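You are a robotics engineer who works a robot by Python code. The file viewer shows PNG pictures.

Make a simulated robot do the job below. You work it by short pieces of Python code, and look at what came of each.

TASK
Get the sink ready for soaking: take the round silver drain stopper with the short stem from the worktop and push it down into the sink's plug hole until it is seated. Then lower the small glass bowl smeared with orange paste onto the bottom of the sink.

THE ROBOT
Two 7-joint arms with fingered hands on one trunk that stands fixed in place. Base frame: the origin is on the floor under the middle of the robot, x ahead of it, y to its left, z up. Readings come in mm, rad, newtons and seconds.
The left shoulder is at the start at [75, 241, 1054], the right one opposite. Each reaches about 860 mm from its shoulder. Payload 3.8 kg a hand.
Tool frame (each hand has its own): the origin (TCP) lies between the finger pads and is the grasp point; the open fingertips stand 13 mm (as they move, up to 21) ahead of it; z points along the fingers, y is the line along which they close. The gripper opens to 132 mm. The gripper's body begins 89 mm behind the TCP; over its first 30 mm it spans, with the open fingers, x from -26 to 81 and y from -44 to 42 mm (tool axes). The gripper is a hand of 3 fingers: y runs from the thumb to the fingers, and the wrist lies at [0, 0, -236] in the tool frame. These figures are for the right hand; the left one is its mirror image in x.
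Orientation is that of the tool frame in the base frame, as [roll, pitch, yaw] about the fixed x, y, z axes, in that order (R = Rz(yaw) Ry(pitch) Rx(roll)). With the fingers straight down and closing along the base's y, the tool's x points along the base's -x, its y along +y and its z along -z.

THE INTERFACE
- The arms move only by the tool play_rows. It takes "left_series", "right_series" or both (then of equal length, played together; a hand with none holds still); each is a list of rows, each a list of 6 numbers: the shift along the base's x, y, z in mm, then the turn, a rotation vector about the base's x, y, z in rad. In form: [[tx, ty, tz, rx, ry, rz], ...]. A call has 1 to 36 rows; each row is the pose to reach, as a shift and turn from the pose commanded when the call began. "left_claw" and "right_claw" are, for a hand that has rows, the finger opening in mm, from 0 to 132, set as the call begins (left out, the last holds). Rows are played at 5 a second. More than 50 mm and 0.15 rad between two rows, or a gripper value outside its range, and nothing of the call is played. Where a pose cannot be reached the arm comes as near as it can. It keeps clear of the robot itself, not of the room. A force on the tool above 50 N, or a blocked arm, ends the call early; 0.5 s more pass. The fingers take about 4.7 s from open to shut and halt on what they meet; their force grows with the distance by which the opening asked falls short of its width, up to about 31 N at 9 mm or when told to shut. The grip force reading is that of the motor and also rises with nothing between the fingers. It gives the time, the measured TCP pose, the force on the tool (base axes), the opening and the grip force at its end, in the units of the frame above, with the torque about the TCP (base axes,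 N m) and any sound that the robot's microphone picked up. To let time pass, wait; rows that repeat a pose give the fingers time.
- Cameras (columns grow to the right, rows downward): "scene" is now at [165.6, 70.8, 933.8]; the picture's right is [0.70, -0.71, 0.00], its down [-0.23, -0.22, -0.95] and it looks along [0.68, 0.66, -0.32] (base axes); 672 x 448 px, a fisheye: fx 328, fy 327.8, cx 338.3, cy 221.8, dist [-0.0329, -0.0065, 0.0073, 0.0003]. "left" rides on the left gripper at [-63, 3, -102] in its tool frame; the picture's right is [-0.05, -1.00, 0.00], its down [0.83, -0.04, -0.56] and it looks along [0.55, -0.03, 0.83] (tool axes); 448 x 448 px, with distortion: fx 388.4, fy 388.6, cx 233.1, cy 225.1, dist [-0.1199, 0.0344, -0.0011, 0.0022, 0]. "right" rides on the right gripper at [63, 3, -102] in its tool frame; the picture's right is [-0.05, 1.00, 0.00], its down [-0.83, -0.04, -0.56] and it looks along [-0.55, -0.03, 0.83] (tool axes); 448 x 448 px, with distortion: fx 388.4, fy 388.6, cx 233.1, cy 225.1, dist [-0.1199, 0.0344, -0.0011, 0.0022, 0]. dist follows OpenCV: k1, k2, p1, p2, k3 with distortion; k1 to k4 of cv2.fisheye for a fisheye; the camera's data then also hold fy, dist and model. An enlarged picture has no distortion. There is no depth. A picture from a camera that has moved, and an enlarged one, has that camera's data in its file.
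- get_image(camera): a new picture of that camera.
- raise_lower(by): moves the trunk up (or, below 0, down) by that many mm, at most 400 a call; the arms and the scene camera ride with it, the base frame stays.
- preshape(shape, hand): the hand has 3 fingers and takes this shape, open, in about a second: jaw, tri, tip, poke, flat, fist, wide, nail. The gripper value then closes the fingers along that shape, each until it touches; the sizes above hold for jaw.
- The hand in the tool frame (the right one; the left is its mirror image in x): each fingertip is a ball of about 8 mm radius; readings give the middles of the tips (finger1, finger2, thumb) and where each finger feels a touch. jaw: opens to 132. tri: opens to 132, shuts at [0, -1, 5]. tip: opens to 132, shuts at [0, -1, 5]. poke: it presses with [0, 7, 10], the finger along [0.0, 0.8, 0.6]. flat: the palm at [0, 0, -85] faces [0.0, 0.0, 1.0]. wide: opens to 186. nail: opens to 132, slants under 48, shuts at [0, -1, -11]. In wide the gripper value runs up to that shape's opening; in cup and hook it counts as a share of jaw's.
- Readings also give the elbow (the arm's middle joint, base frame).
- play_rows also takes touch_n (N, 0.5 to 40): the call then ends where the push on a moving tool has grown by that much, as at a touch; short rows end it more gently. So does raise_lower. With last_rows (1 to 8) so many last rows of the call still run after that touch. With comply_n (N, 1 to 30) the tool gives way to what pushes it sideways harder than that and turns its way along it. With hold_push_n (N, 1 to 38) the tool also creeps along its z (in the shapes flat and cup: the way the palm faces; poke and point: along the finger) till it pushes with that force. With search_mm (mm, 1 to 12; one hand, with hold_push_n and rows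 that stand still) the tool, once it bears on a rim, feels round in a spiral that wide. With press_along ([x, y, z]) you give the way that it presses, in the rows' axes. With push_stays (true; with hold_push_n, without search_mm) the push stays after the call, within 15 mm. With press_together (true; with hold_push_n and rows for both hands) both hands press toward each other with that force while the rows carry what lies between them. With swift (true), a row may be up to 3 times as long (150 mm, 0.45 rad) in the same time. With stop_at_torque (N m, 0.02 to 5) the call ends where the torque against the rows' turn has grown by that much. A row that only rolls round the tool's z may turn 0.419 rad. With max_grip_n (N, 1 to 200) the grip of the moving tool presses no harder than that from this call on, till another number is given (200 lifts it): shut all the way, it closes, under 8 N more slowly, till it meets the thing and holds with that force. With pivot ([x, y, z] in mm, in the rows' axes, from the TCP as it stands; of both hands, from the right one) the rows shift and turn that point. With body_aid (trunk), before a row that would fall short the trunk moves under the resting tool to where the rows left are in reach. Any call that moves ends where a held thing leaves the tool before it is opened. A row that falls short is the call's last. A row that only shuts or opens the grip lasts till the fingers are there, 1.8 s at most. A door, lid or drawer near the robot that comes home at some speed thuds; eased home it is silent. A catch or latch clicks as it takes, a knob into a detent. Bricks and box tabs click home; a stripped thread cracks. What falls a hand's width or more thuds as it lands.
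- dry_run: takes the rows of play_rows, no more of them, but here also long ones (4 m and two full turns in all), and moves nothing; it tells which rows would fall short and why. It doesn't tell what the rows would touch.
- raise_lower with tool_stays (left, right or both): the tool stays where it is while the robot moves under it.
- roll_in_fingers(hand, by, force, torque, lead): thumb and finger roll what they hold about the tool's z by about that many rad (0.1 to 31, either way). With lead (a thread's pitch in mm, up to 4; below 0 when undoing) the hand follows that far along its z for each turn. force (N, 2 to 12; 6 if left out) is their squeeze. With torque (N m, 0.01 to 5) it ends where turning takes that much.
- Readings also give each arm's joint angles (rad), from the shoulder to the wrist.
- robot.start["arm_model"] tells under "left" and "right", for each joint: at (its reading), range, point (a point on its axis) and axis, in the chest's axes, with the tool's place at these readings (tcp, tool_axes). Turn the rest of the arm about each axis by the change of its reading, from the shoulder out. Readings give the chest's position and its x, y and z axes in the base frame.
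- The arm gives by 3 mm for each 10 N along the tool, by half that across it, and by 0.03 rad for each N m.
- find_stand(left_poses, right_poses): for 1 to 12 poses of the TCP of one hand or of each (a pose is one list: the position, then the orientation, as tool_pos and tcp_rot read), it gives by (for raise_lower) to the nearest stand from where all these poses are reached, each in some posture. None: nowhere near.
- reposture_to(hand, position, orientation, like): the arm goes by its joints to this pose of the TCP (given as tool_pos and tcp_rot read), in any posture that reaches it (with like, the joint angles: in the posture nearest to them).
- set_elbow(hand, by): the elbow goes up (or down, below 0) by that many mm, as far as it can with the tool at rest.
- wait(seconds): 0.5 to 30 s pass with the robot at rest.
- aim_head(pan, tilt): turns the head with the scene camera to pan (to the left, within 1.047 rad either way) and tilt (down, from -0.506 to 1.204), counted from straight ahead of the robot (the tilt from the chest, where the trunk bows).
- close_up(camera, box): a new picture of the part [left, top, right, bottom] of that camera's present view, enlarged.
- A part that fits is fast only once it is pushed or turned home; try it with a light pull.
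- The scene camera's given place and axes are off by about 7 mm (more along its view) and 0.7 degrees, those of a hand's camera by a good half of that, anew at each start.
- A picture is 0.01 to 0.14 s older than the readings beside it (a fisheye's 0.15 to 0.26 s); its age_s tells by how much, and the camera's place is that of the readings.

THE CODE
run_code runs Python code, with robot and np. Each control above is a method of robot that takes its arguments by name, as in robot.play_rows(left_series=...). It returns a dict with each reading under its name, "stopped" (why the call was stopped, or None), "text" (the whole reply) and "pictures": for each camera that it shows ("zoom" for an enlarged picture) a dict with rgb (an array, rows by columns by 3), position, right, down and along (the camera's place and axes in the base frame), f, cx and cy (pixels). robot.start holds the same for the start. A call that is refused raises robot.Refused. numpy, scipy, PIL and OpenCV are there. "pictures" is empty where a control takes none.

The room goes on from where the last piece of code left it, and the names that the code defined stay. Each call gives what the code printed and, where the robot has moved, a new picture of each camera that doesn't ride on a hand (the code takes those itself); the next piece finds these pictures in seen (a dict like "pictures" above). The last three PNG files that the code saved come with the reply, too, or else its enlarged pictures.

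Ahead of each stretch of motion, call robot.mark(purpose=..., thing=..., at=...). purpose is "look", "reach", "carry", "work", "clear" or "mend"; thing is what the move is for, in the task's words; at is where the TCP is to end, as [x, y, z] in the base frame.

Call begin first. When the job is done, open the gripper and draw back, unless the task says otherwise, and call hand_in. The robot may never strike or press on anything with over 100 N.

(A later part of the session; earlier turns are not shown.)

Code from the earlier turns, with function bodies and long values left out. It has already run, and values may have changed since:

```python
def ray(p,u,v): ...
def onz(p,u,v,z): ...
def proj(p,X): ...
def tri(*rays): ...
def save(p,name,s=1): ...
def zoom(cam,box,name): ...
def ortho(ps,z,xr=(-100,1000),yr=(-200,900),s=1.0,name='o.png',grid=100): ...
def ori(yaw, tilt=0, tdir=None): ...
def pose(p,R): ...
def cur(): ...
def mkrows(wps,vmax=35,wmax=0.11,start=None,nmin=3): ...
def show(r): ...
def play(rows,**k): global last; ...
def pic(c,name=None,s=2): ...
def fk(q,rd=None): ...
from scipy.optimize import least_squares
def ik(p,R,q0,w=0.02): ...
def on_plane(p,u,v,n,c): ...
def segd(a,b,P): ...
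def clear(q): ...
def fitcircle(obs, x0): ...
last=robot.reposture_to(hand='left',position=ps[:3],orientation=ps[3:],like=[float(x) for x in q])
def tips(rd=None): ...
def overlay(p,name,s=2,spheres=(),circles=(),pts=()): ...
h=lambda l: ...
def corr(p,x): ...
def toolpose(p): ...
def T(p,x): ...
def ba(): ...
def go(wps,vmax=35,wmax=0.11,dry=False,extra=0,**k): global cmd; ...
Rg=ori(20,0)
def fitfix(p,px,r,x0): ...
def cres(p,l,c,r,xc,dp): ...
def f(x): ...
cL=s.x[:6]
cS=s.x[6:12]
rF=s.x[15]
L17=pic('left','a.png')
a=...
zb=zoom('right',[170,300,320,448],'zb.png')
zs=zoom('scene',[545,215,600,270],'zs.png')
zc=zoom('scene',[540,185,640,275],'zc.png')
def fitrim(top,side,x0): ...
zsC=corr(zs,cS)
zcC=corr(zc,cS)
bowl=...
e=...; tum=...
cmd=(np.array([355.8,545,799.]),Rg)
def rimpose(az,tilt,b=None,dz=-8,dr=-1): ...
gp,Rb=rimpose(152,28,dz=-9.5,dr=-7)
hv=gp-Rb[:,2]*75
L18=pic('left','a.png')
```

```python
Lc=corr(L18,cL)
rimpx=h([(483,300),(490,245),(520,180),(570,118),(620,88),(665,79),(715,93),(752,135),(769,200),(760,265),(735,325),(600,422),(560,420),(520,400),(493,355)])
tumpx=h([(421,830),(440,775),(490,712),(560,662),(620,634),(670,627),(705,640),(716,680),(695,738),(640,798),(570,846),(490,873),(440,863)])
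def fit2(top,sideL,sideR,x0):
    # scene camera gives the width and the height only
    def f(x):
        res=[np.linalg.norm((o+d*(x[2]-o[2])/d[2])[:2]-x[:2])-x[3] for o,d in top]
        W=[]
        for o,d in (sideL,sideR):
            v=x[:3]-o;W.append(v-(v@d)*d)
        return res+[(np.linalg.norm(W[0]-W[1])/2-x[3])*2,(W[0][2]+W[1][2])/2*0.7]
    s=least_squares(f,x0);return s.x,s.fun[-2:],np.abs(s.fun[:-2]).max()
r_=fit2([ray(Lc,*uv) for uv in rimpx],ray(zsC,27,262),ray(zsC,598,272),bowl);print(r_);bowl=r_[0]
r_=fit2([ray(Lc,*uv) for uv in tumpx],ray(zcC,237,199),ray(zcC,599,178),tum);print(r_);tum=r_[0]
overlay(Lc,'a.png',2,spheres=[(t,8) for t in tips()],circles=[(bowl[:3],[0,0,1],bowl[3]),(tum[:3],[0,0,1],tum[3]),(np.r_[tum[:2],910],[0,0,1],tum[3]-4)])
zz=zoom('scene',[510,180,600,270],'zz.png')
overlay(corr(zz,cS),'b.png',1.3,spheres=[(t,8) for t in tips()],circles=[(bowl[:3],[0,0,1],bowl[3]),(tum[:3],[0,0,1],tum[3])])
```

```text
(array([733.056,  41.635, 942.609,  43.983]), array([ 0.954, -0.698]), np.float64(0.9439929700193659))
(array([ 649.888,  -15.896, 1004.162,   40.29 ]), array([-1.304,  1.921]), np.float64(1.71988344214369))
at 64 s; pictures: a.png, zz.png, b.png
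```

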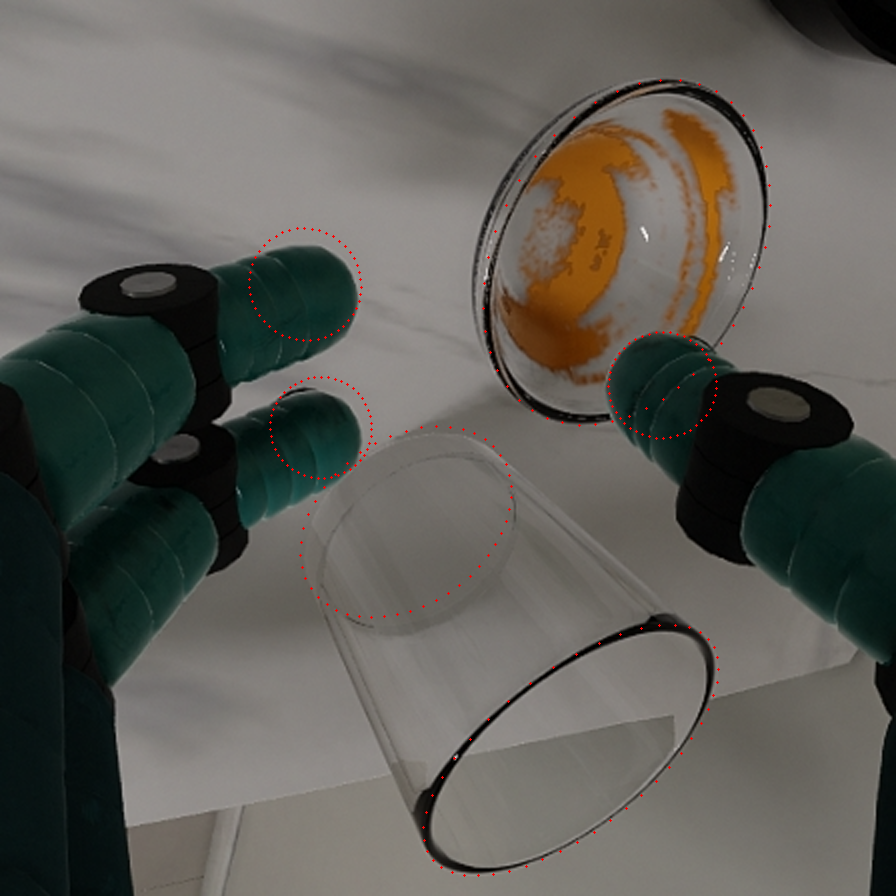

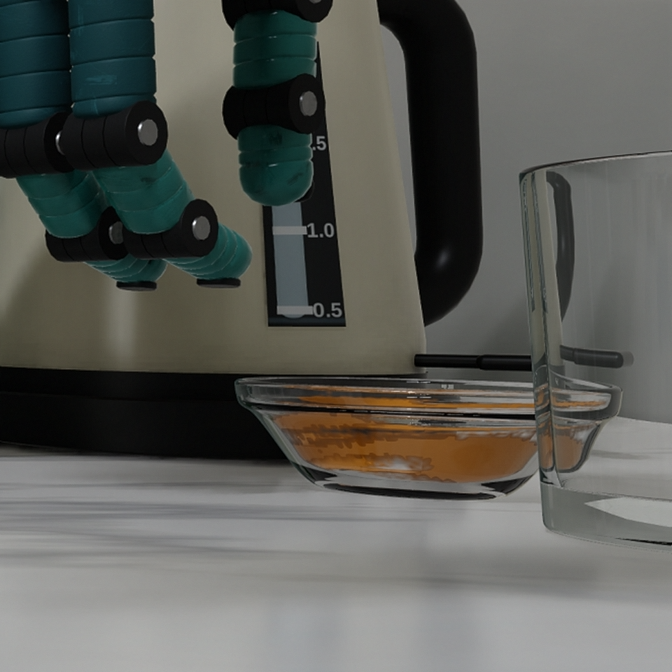

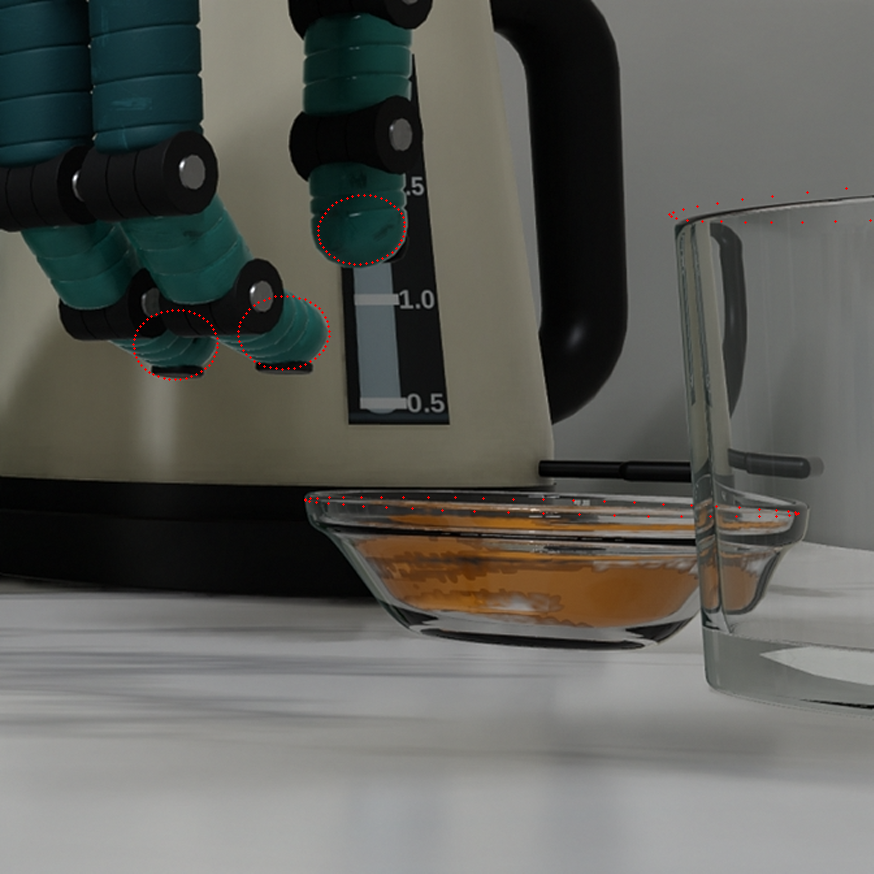

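```python
gp,Rb=rimpose(150,28,dz=-8,dr=-6.7);print(gp)
robot.mark(purpose='reach',thing='small glass bowl smeared with orange paste',at=[float(x) for x in gp])
go([(gp-Rb[:,2]*35,Rb),(gp,Rb)],vmax=13,left_claw=20)
L19=pic('left','a.png');print(toolpose(L19)[0],tips())
zz=zoom('scene',[535,205,600,270],'zz.png')
```

```text
[700.767  60.276 934.609]
clock: 66.3
left_tool_pos: [700.7, 62.2, 933.0]
left_tcp_rot: [-2.658, 0.006, -2.092]
left_contact_force: [-0.5, -0.8, -0.1]
left_ft_torque: [-0.03, 0.01, -0.01]
left_gripper_width: 19.4
left_grip_force: 0.1
left_shape: jaw
left_fingertips: [[-11.8, 18.0, 5.1], [12.0, 18.0, 6.2], [0.3, -18.8, 4.0]]
left_joint angles: [2.066, 0.85, -1.314, 1.283, -1.639, 1.189, 0.405]
left_elbow: [396.4, 329.6, 1117.4]
left joints allow a turn about the tool's z of: [3.316, -2.618]
trunk travel left (down, up): [-365.0, 116.0]
chest position: [43.3, -0.5, 1066.4]
[699.76   61.73  932.631] [[694.85   79.254 920.187]
 [683.446  58.365 919.07 ]
 [716.582  52.699 938.198]]
at 66 s; pictures: scene, a.png, zz.png
```

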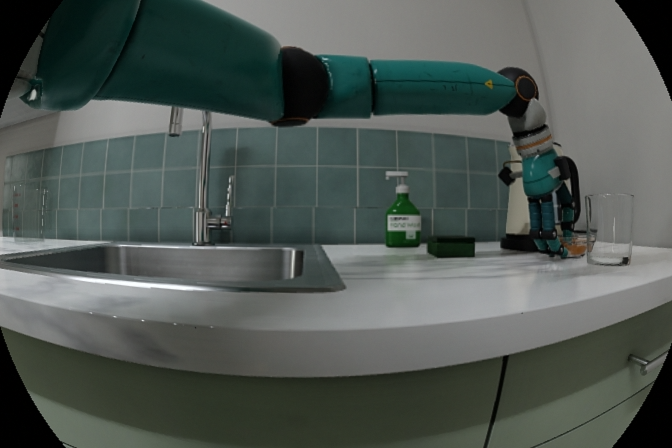

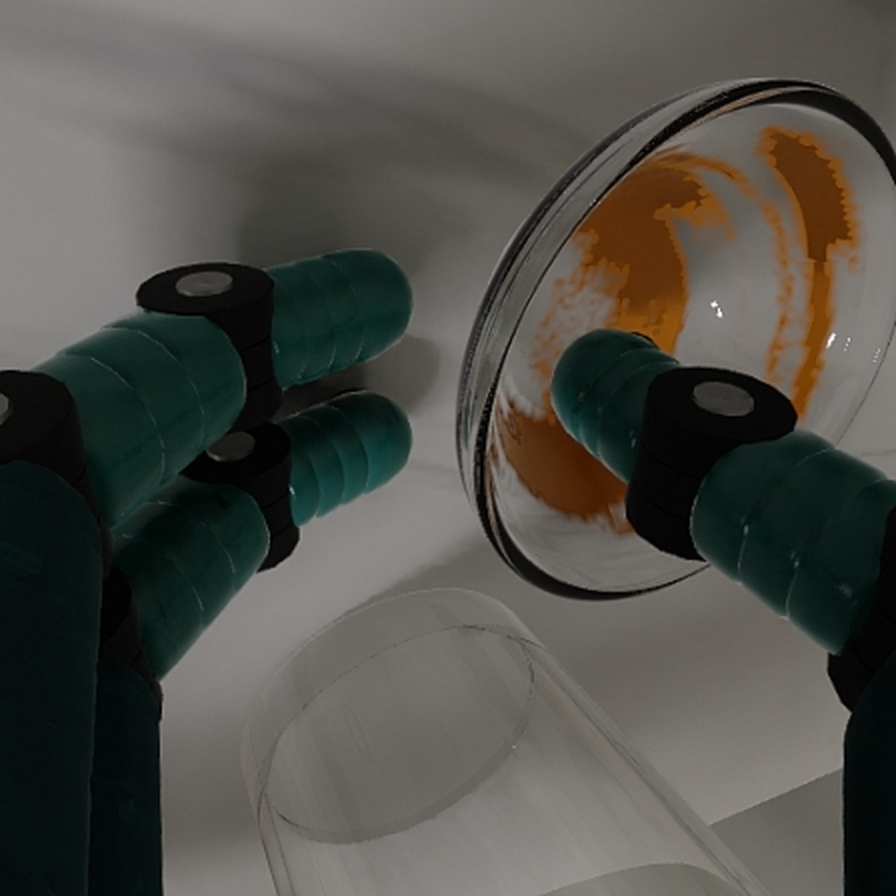

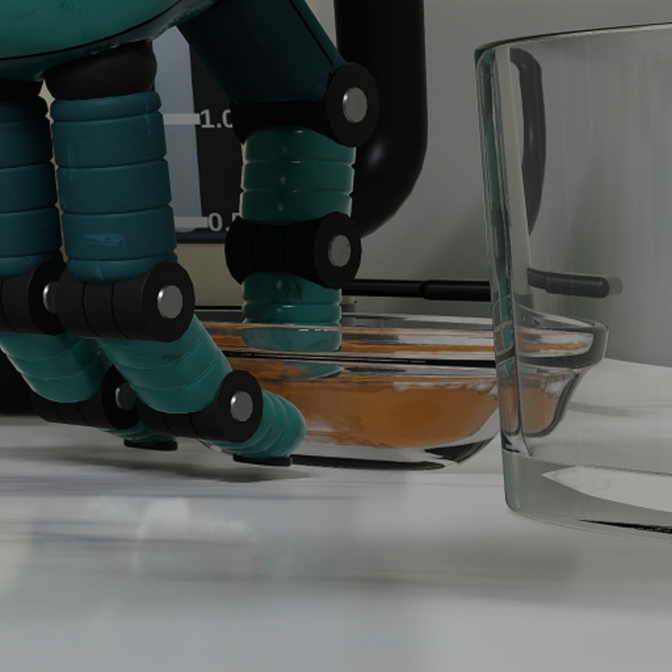

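```python
play([[0,0,0,0,0,0]]*2,left_claw=0,max_grip_n=20)
L20=pic('left','a.png');print(toolpose(L20)[0],tips())
zz=zoom('scene',[535,205,600,270],'zz.png')
```

```text
clock: 67.8
left_tool_pos: [700.7, 62.3, 933.4]
left_tcp_rot: [-2.656, 0.007, -2.091]
left_contact_force: [0.4, -0.1, -0.1]
left_mean force: [-0.15, -0.11, -0.06]
left_ft_torque: [0.01, 0.02, 0.02]
left_gripper_width: 0.2
left_grip_force: 20.1
left_shape: jaw
left_fingertips: [[-11.9, 6.4, 4.4], [11.9, 5.9, 4.9], [-0.2, -6.9, 2.7]]
left_touch: [[-10.9, 1.6, 4.3], [10.7, 1.5, 3.9], [-0.2, -1.0, 3.9]]
left_joint angles: [2.068, 0.852, -1.314, 1.285, -1.639, 1.189, 0.405]
left_elbow: [397.0, 331.2, 1118.9]
left joints allow a turn about the tool's z of: [3.316, -2.618]
trunk travel left (down, up): [-365.0, 116.0]
chest position: [43.2, -0.6, 1066.4]
[699.756  61.843 933.145] [[703.509  74.46  926.605]
 [692.267  53.474 926.23 ]
 [707.185  58.809 934.234]]
at 68 s; pictures: scene, a.png, zz.png
```

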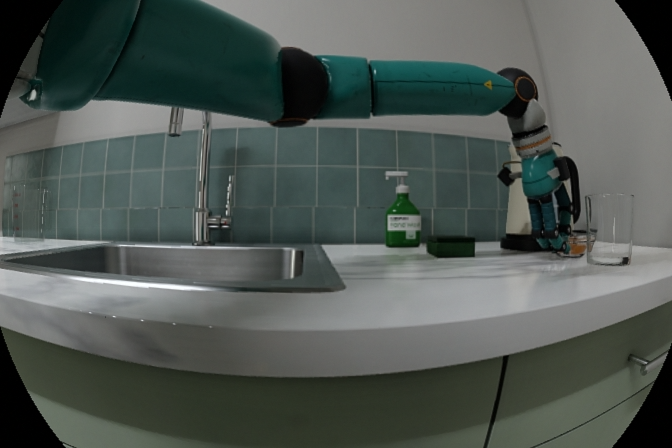

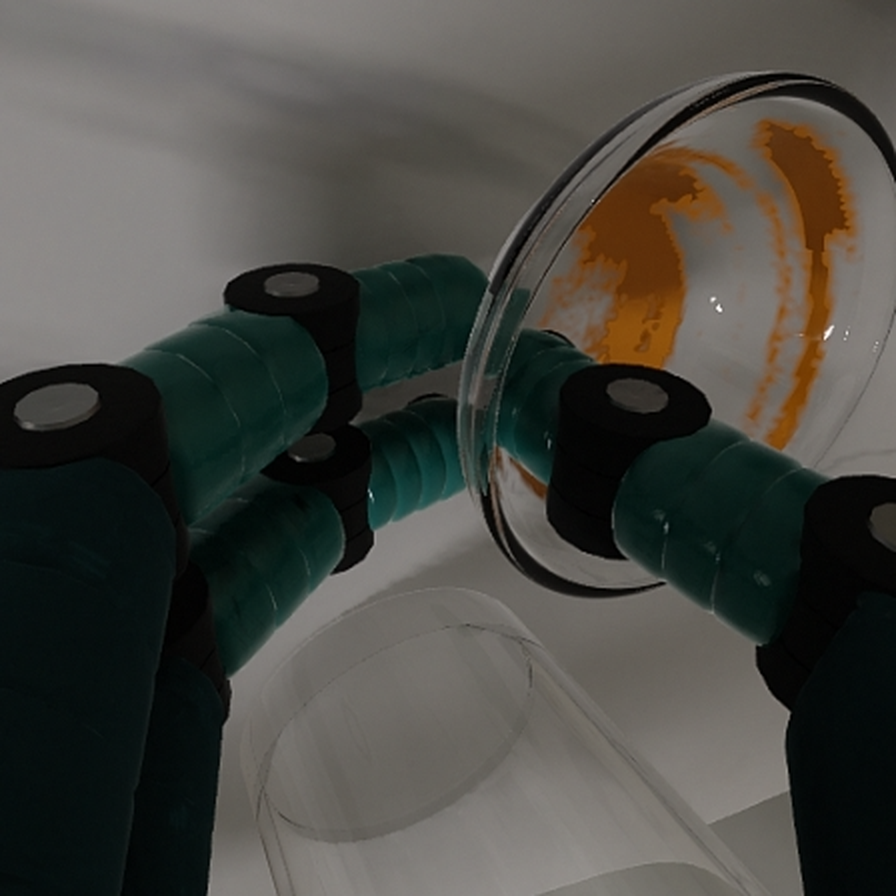

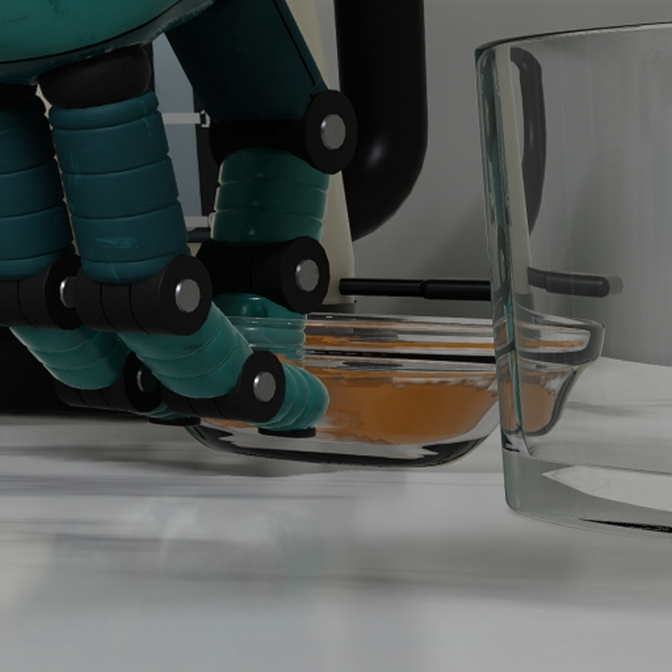

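```python
robot.mark(purpose='carry',thing='small glass bowl smeared with orange paste',at=[388,468,763])
go([(gp+[0,2,25],Rb),(gp+[-18,45,62],Rb)],vmax=14)
L21=pic('left','a.png');print(toolpose(L21)[0])
zz=zoom('scene',[495,165,585,255],'zz.png')
```

```text
clock: 69.9
left_tool_pos: [682.3, 105.6, 994.0]
left_tcp_rot: [-2.657, 0.007, -2.092]
left_contact_force: [0.0, 0.4, -0.9]
left_ft_torque: [0.02, 0.03, 0.01]
left_gripper_width: 0.2
left_grip_force: 20.4
left_shape: jaw
left_fingertips: [[-11.9, 6.4, 4.4], [11.9, 5.9, 4.9], [-0.2, -6.9, 2.7]]
left_touch: [[-11.3, 1.2, 4.2], [11.5, 0.6, 4.7], [0.1, -0.5, 4.2]]
left_joint angles: [2.122, 0.99, -1.258, 1.372, -1.569, 1.292, 0.367]
left_elbow: [375.6, 365.7, 1144.8]
left joints allow a turn about the tool's z of: [3.316, -2.618]
trunk travel left (down, up): [-365.0, 116.0]
chest position: [43.2, -0.5, 1066.4]
[681.068 104.586 994.181]
at 70 s; pictures: scene, a.png, zz.png
```

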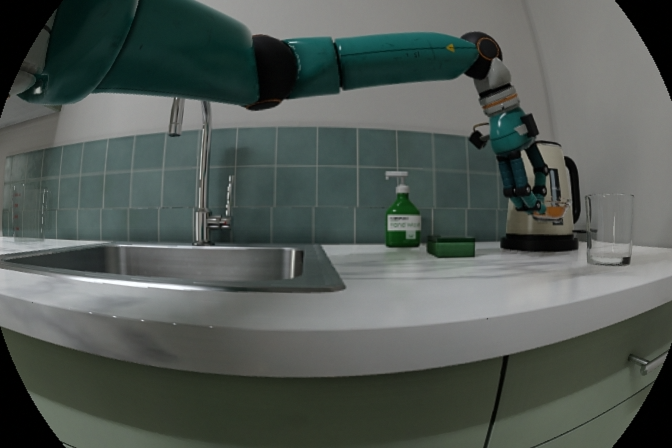

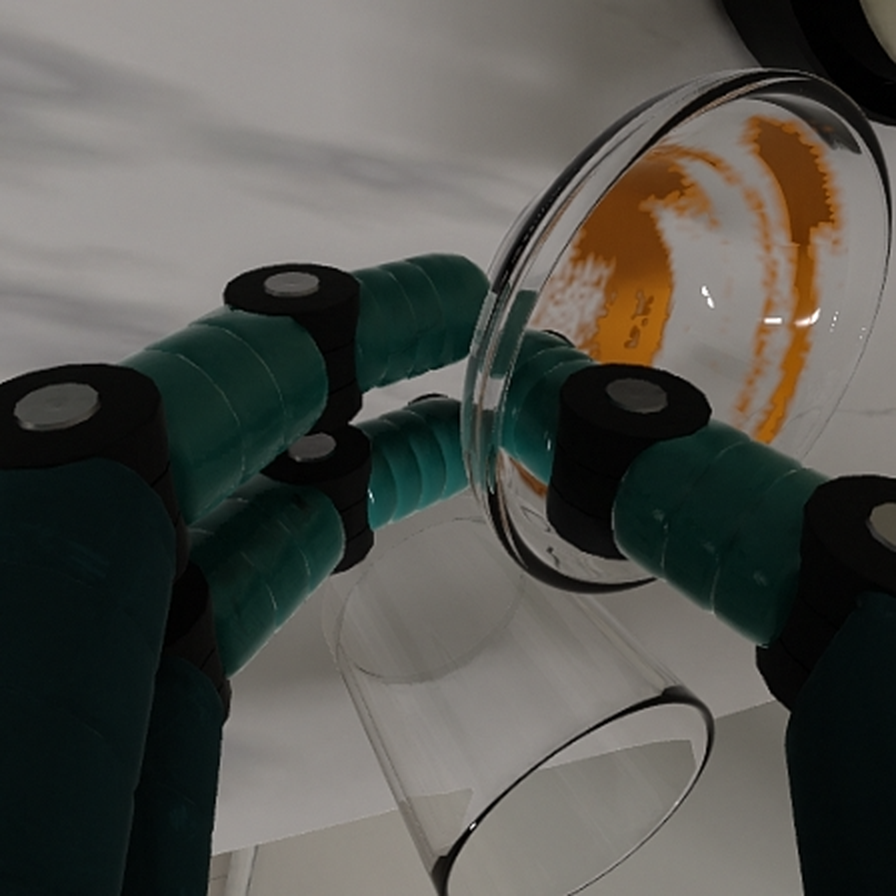

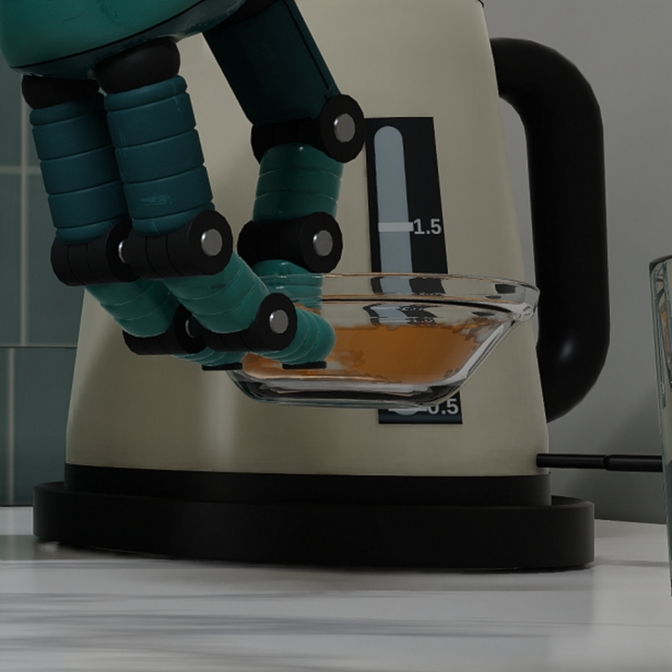

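```python
Rp=ori(165-90,31,345)
pp=np.array([385,467,761.])
robot.mark(purpose='carry',thing='small glass bowl smeared with orange paste',at=[385,467,761])
go([([540,280,1000],ori(67,30,337)),([415,420,980],Rp),([387,460,910],Rp),(pp+[0,0,28],Rp)],vmax=28)
L22=pic('left','a.png');print(toolpose(L22)[0],clear(np.array(last['left_joint angles'])))
```

```text
clock: 75.4
left_tool_pos: [385.5, 468.9, 786.4]
left_tcp_rot: [-2.603, 0.004, -1.838]
left_contact_force: [-0.4, 0.4, -0.6]
left_ft_torque: [0.04, 0.04, 0.0]
left_gripper_width: 0.2
left_grip_force: 20.0
left_shape: jaw
left_fingertips: [[-11.9, 6.4, 4.4], [11.9, 5.9, 4.9], [-0.2, -6.9, 2.7]]
left_touch: [[-11.1, 1.2, 3.9], [10.8, 0.4, 3.7], [0.0, 0.0, 3.8]]
left_joint angles: [1.796, 2.278, -1.958, 2.227, -1.635, 0.401, 0.056]
left_elbow: [32.2, 536.8, 1162.7]
left joints allow a turn about the tool's z of: [2.967, -2.967]
trunk travel left (down, up): [-365.0, 116.0]
chest position: [44.0, -0.3, 1065.0]
[386.322 466.462 785.333] 190.69606961773118
at 75 s; pictures: scene, a.png
```

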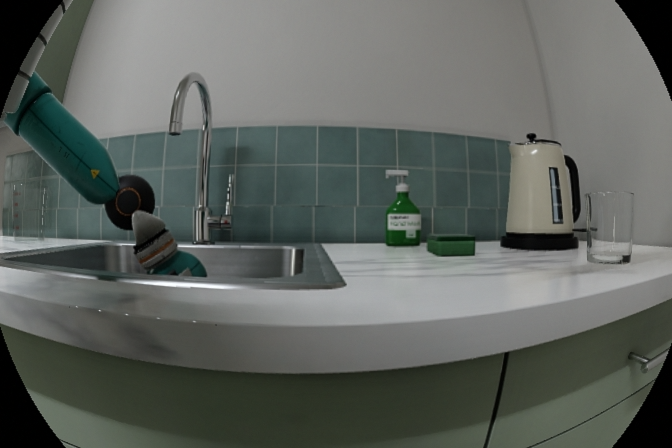

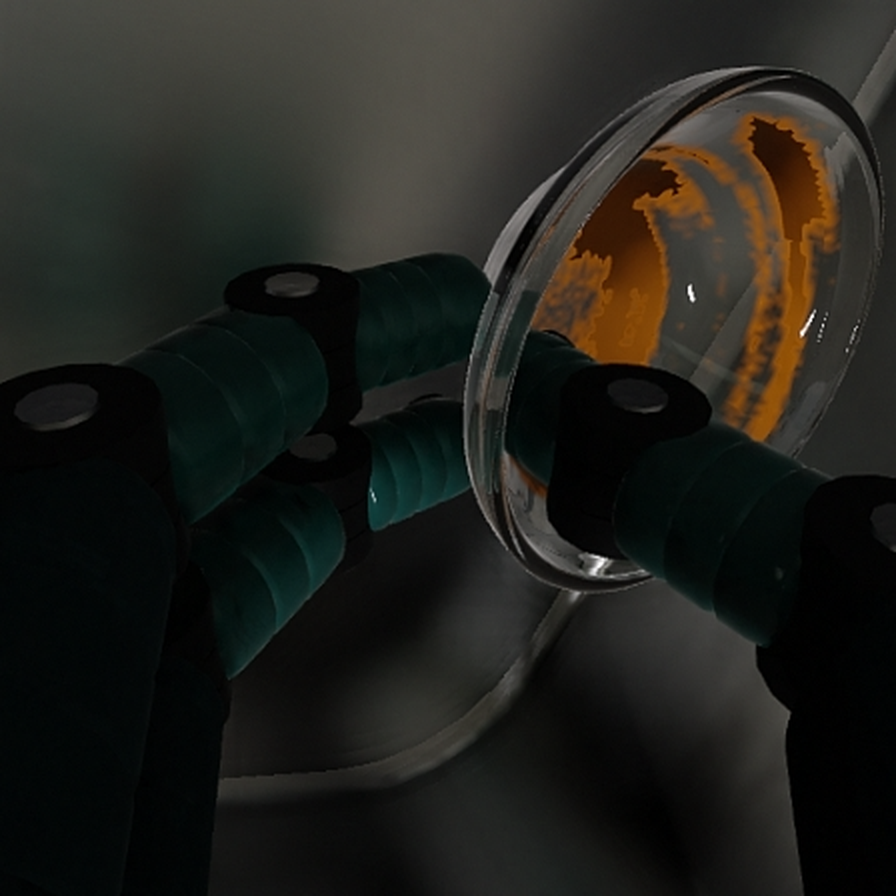

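```python
play([[0,0,-z,0,0,0] for z in (4,8,12,15.5,18.5,21,23,24.5,26,27.5,29,30.5,32,33.5)],touch_n=3)
L23=pic('left','a.png');print(toolpose(L23)[0])
```

```text
clock: 78.1
left_tool_pos: [384.4, 467.9, 761.9]
left_tcp_rot: [-2.603, 0.005, -1.836]
left_contact_force: [-0.3, -1.2, 1.0]
left_ft_torque: [0.01, 0.01, 0.03]
left_gripper_width: 0.2
left_grip_force: 19.7
left_shape: jaw
left_fingertips: [[-11.9, 6.5, 4.3], [11.9, 5.9, 4.9], [-0.2, -6.9, 2.7]]
left_touch: [[-11.1, 1.8, 3.8], [10.9, 0.0, 4.0], [0.1, -0.9, 3.9]]
left_joint angles: [1.768, 2.222, -2.014, 2.204, -1.752, 0.319, 0.155]
left_elbow: [44.8, 540.0, 1163.6]
left joints allow a turn about the tool's z of: [4.363, -2.967]
trunk travel left (down, up): [-366.0, 116.0]
chest position: [44.0, -0.4, 1065.0]
stopped in row 11 (left hand): the force on the tool changed by as much as was asked; the commanded pose now lies on the row's line, as far along as the tool got
[383.966 465.635 762.103]
at 78 s; pictures: scene, a.png
```

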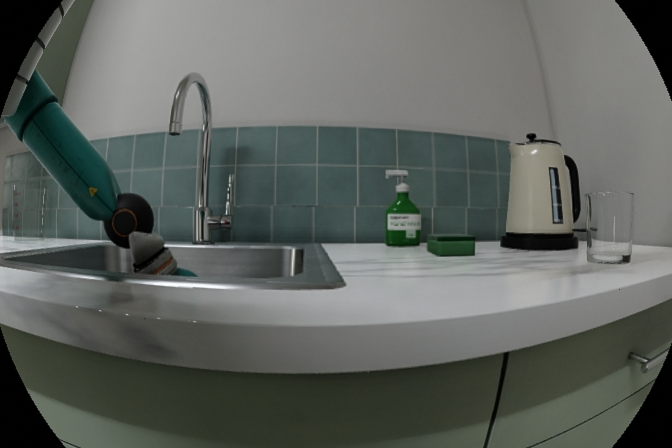

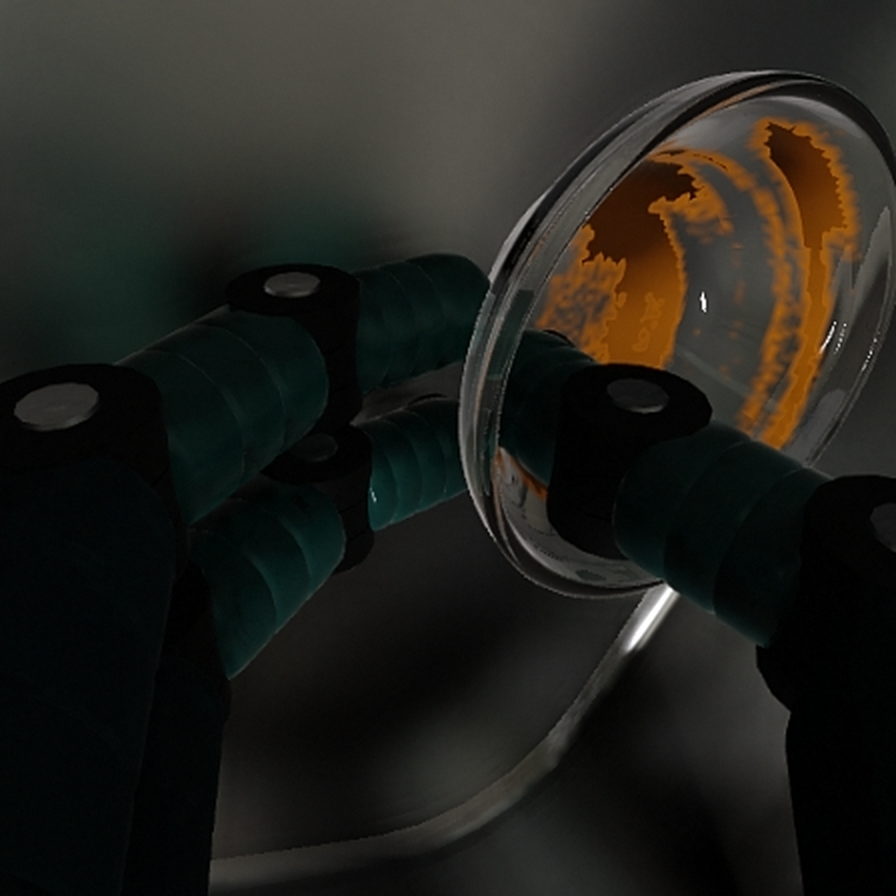

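```python
robot.mark(purpose='clear',thing='small glass bowl smeared with orange paste',at=[400,440,1010])
play([[0,0,0,0,0,0]],left_claw=18)
cmd=(np.array([384.6,467,762.]),Rp)
go([(cmd[0]-Rp[:,2]*60,Rp)],vmax=13)
L24=pic('left','a.png');print(toolpose(L24)[0])
```

```text
clock: 79.2
left_tool_pos: [384.4, 467.9, 761.6]
left_tcp_rot: [-2.603, 0.005, -1.836]
left_contact_force: [0.2, -0.1, 0.3]
left_mean force: [0.03, 0.14, 0.76]
left_ft_torque: [-0.02, 0.0, 0.0]
left_gripper_width: 19.5
left_grip_force: 0.0
left_shape: jaw
left_fingertips: [[-12.4, 15.4, 4.3], [12.5, 15.7, 5.5], [0.3, -18.9, 4.1]]
left_joint angles: [1.768, 2.222, -2.016, 2.203, -1.752, 0.319, 0.155]
left_elbow: [44.8, 540.0, 1163.6]
left joints allow a turn about the tool's z of: [4.363, -2.967]
trunk travel left (down, up): [-366.0, 116.0]
chest position: [44.0, -0.3, 1065.0]
clock: 81.1
left_tool_pos: [354.2, 474.7, 814.2]
left_tcp_rot: [-2.603, 0.005, -1.838]
left_contact_force: [0.0, 0.1, 0.3]
left_ft_torque: [0.0, 0.03, 0.02]
left_gripper_width: 19.4
left_grip_force: 0.1
left_shape: jaw
left_fingertips: [[-12.4, 17.0, 5.4], [11.7, 16.5, 5.3], [0.3, -18.9, 4.1]]
left_joint angles: [1.763, 2.431, -1.887, 2.286, -1.449, 0.459, -0.154]
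left_elbow: [-10.3, 523.6, 1178.0]
left joints allow a turn about the tool's z of: [2.793, -5.585]
trunk travel left (down, up): [-366.0, 116.0]
chest position: [44.0, -0.3, 1065.0]
[353.638 473.529 813.895]
at 81 s; pictures: scene, a.png
```

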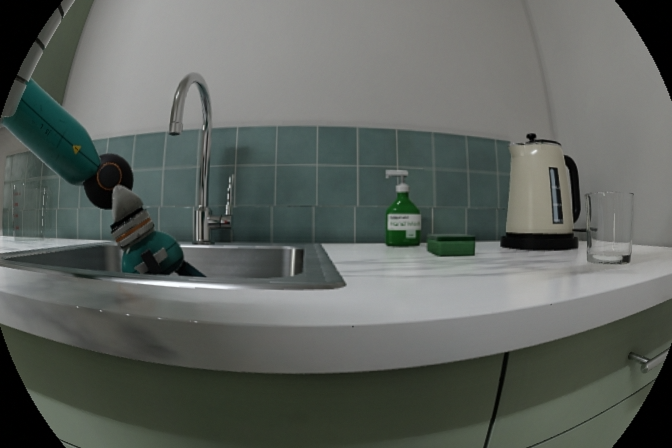

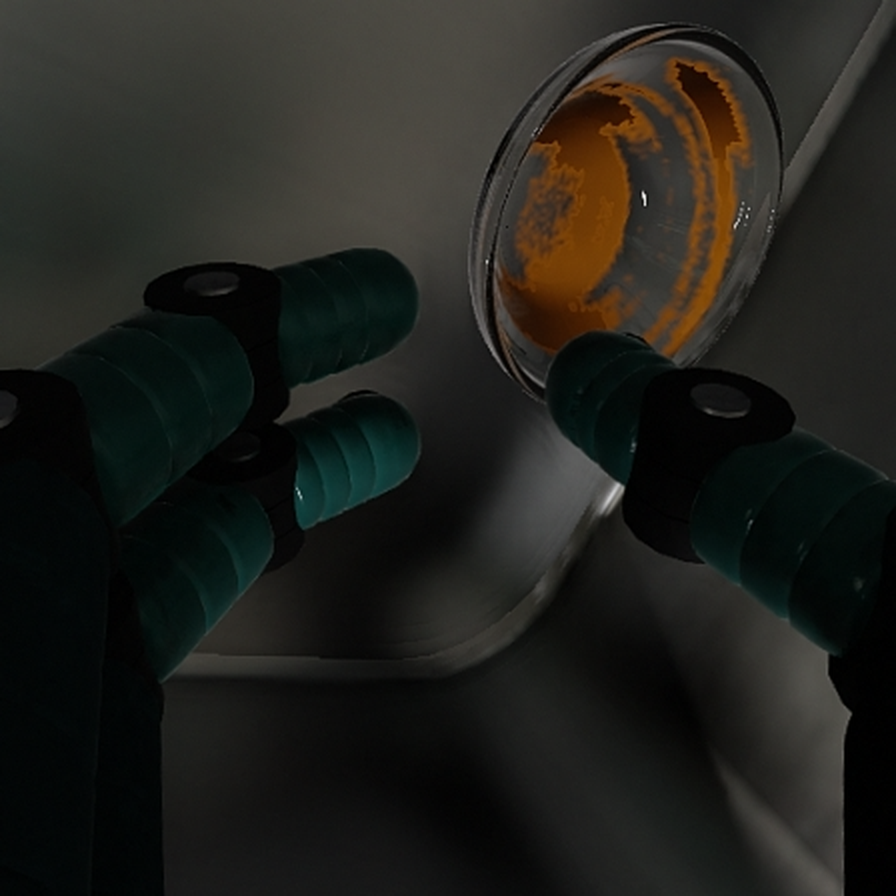

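```python
robot.mark(purpose='clear',thing='small glass bowl smeared with orange paste',at=[415,425,1045])
go([([385,445,925],ori(55,22,350)),([415,425,1045],ori(22,8))],vmax=28,left_claw=132)
L25=pic('left','a.png');print(toolpose(L25)[0],clear(np.array(last['left_joint angles'])))
u,v=proj(corr(L25,cL),[360.5,591.5,745])[0]
zf=zoom('left',[int(max(0,u-55)),int(max(0,v-55)),int(max(0,u-55))+110,int(max(0,v-55))+110],'zf.png');save(zf,'zf.png',2)
S9=pic('scene','s9.png')
```

```text
clock: 84.1
left_tool_pos: [415.6, 423.5, 1044.1]
left_tcp_rot: [-3.141, 0.14, -2.758]
left_contact_force: [0.2, -0.1, 0.5]
left_ft_torque: [0.02, -0.01, 0.04]
left_gripper_width: 131.9
left_grip_force: 0.2
left_shape: jaw
left_fingertips: [[-12.1, 74.1, 4.7], [12.1, 73.9, 4.8], [-0.2, -75.2, 3.6]]
left_joint angles: [1.957, 1.944, -0.991, 1.929, -1.241, 1.819, -0.653]
left_elbow: [138.6, 535.9, 1170.0]
left joints allow a turn about the tool's z of: [2.269, -3.665]
trunk travel left (down, up): [-366.0, 116.0]
chest position: [44.2, -0.3, 1064.6]
[ 414.38   423.614 1044.492] 171.58963803464042
at 84 s; pictures: scene, a.png, zf.png, s9.png
```

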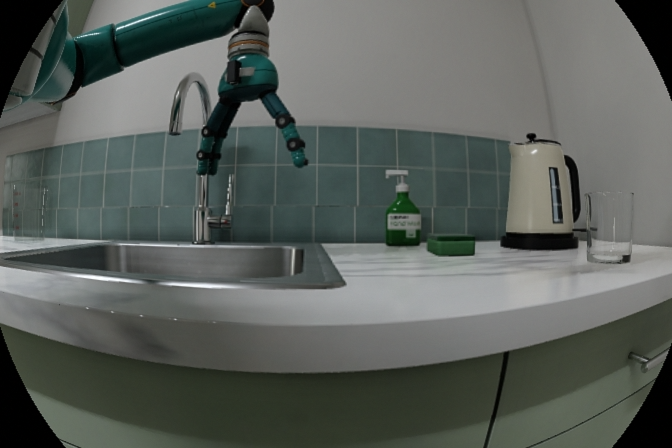

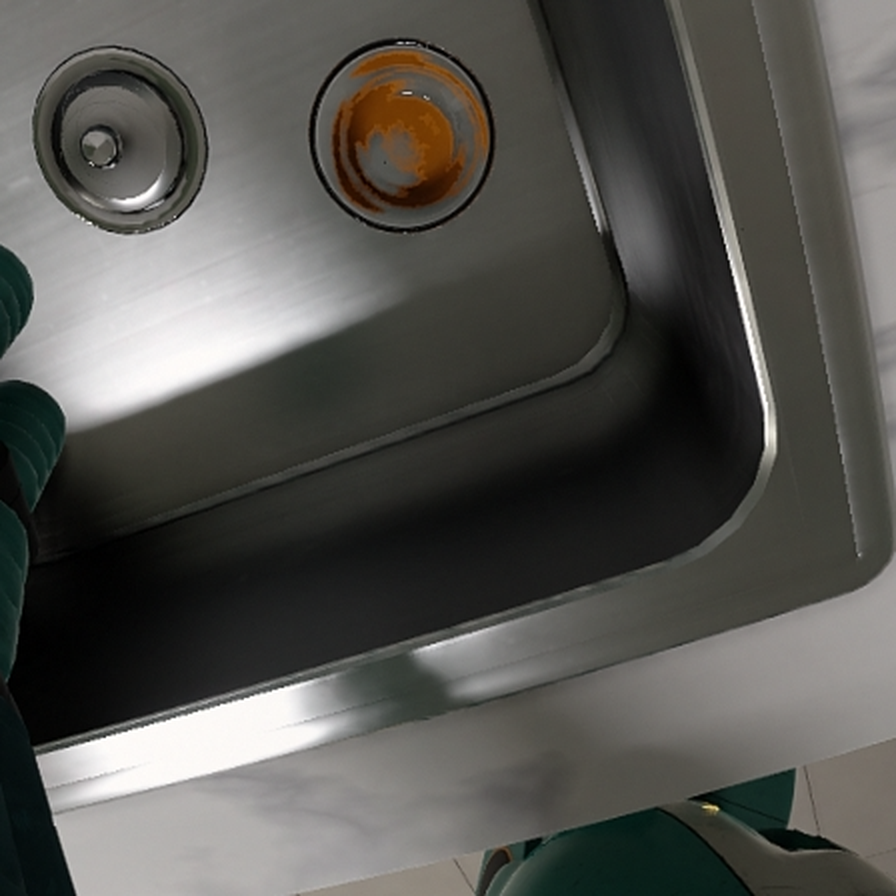

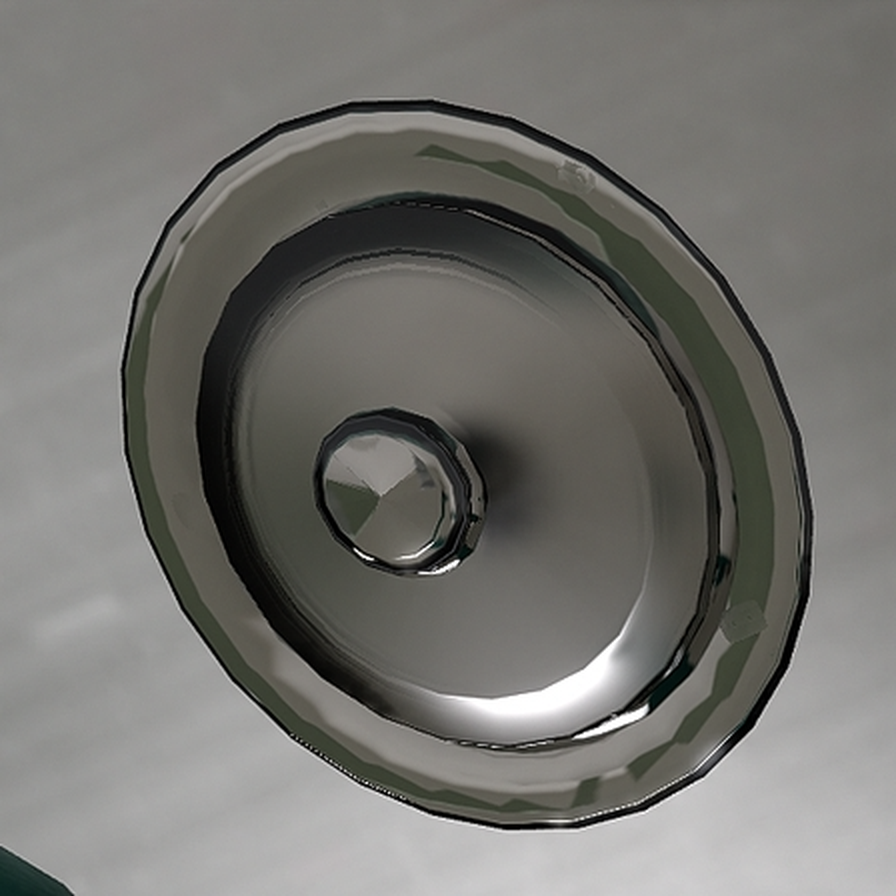

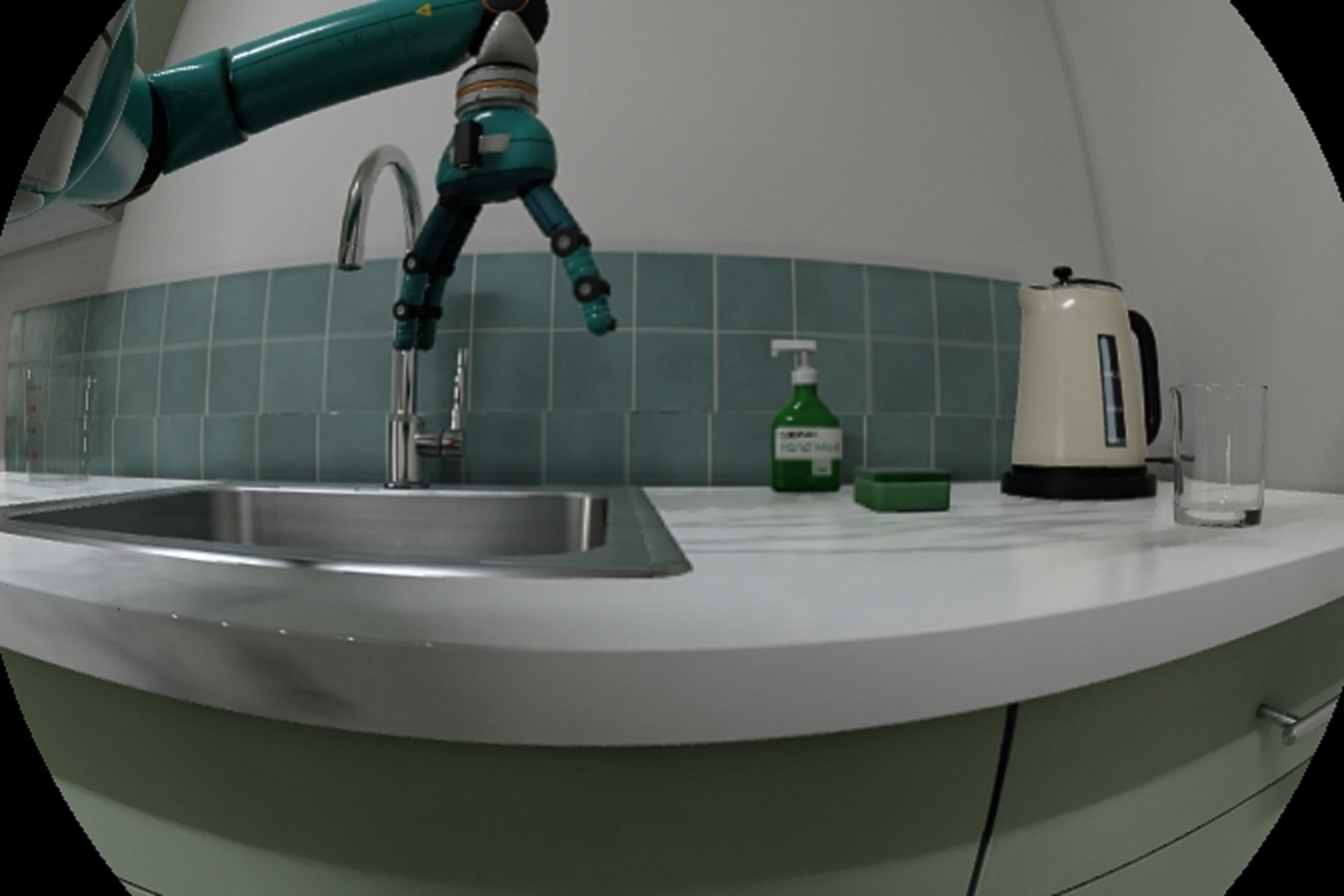

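Request:
hand_in()

```text
Handed in.
```

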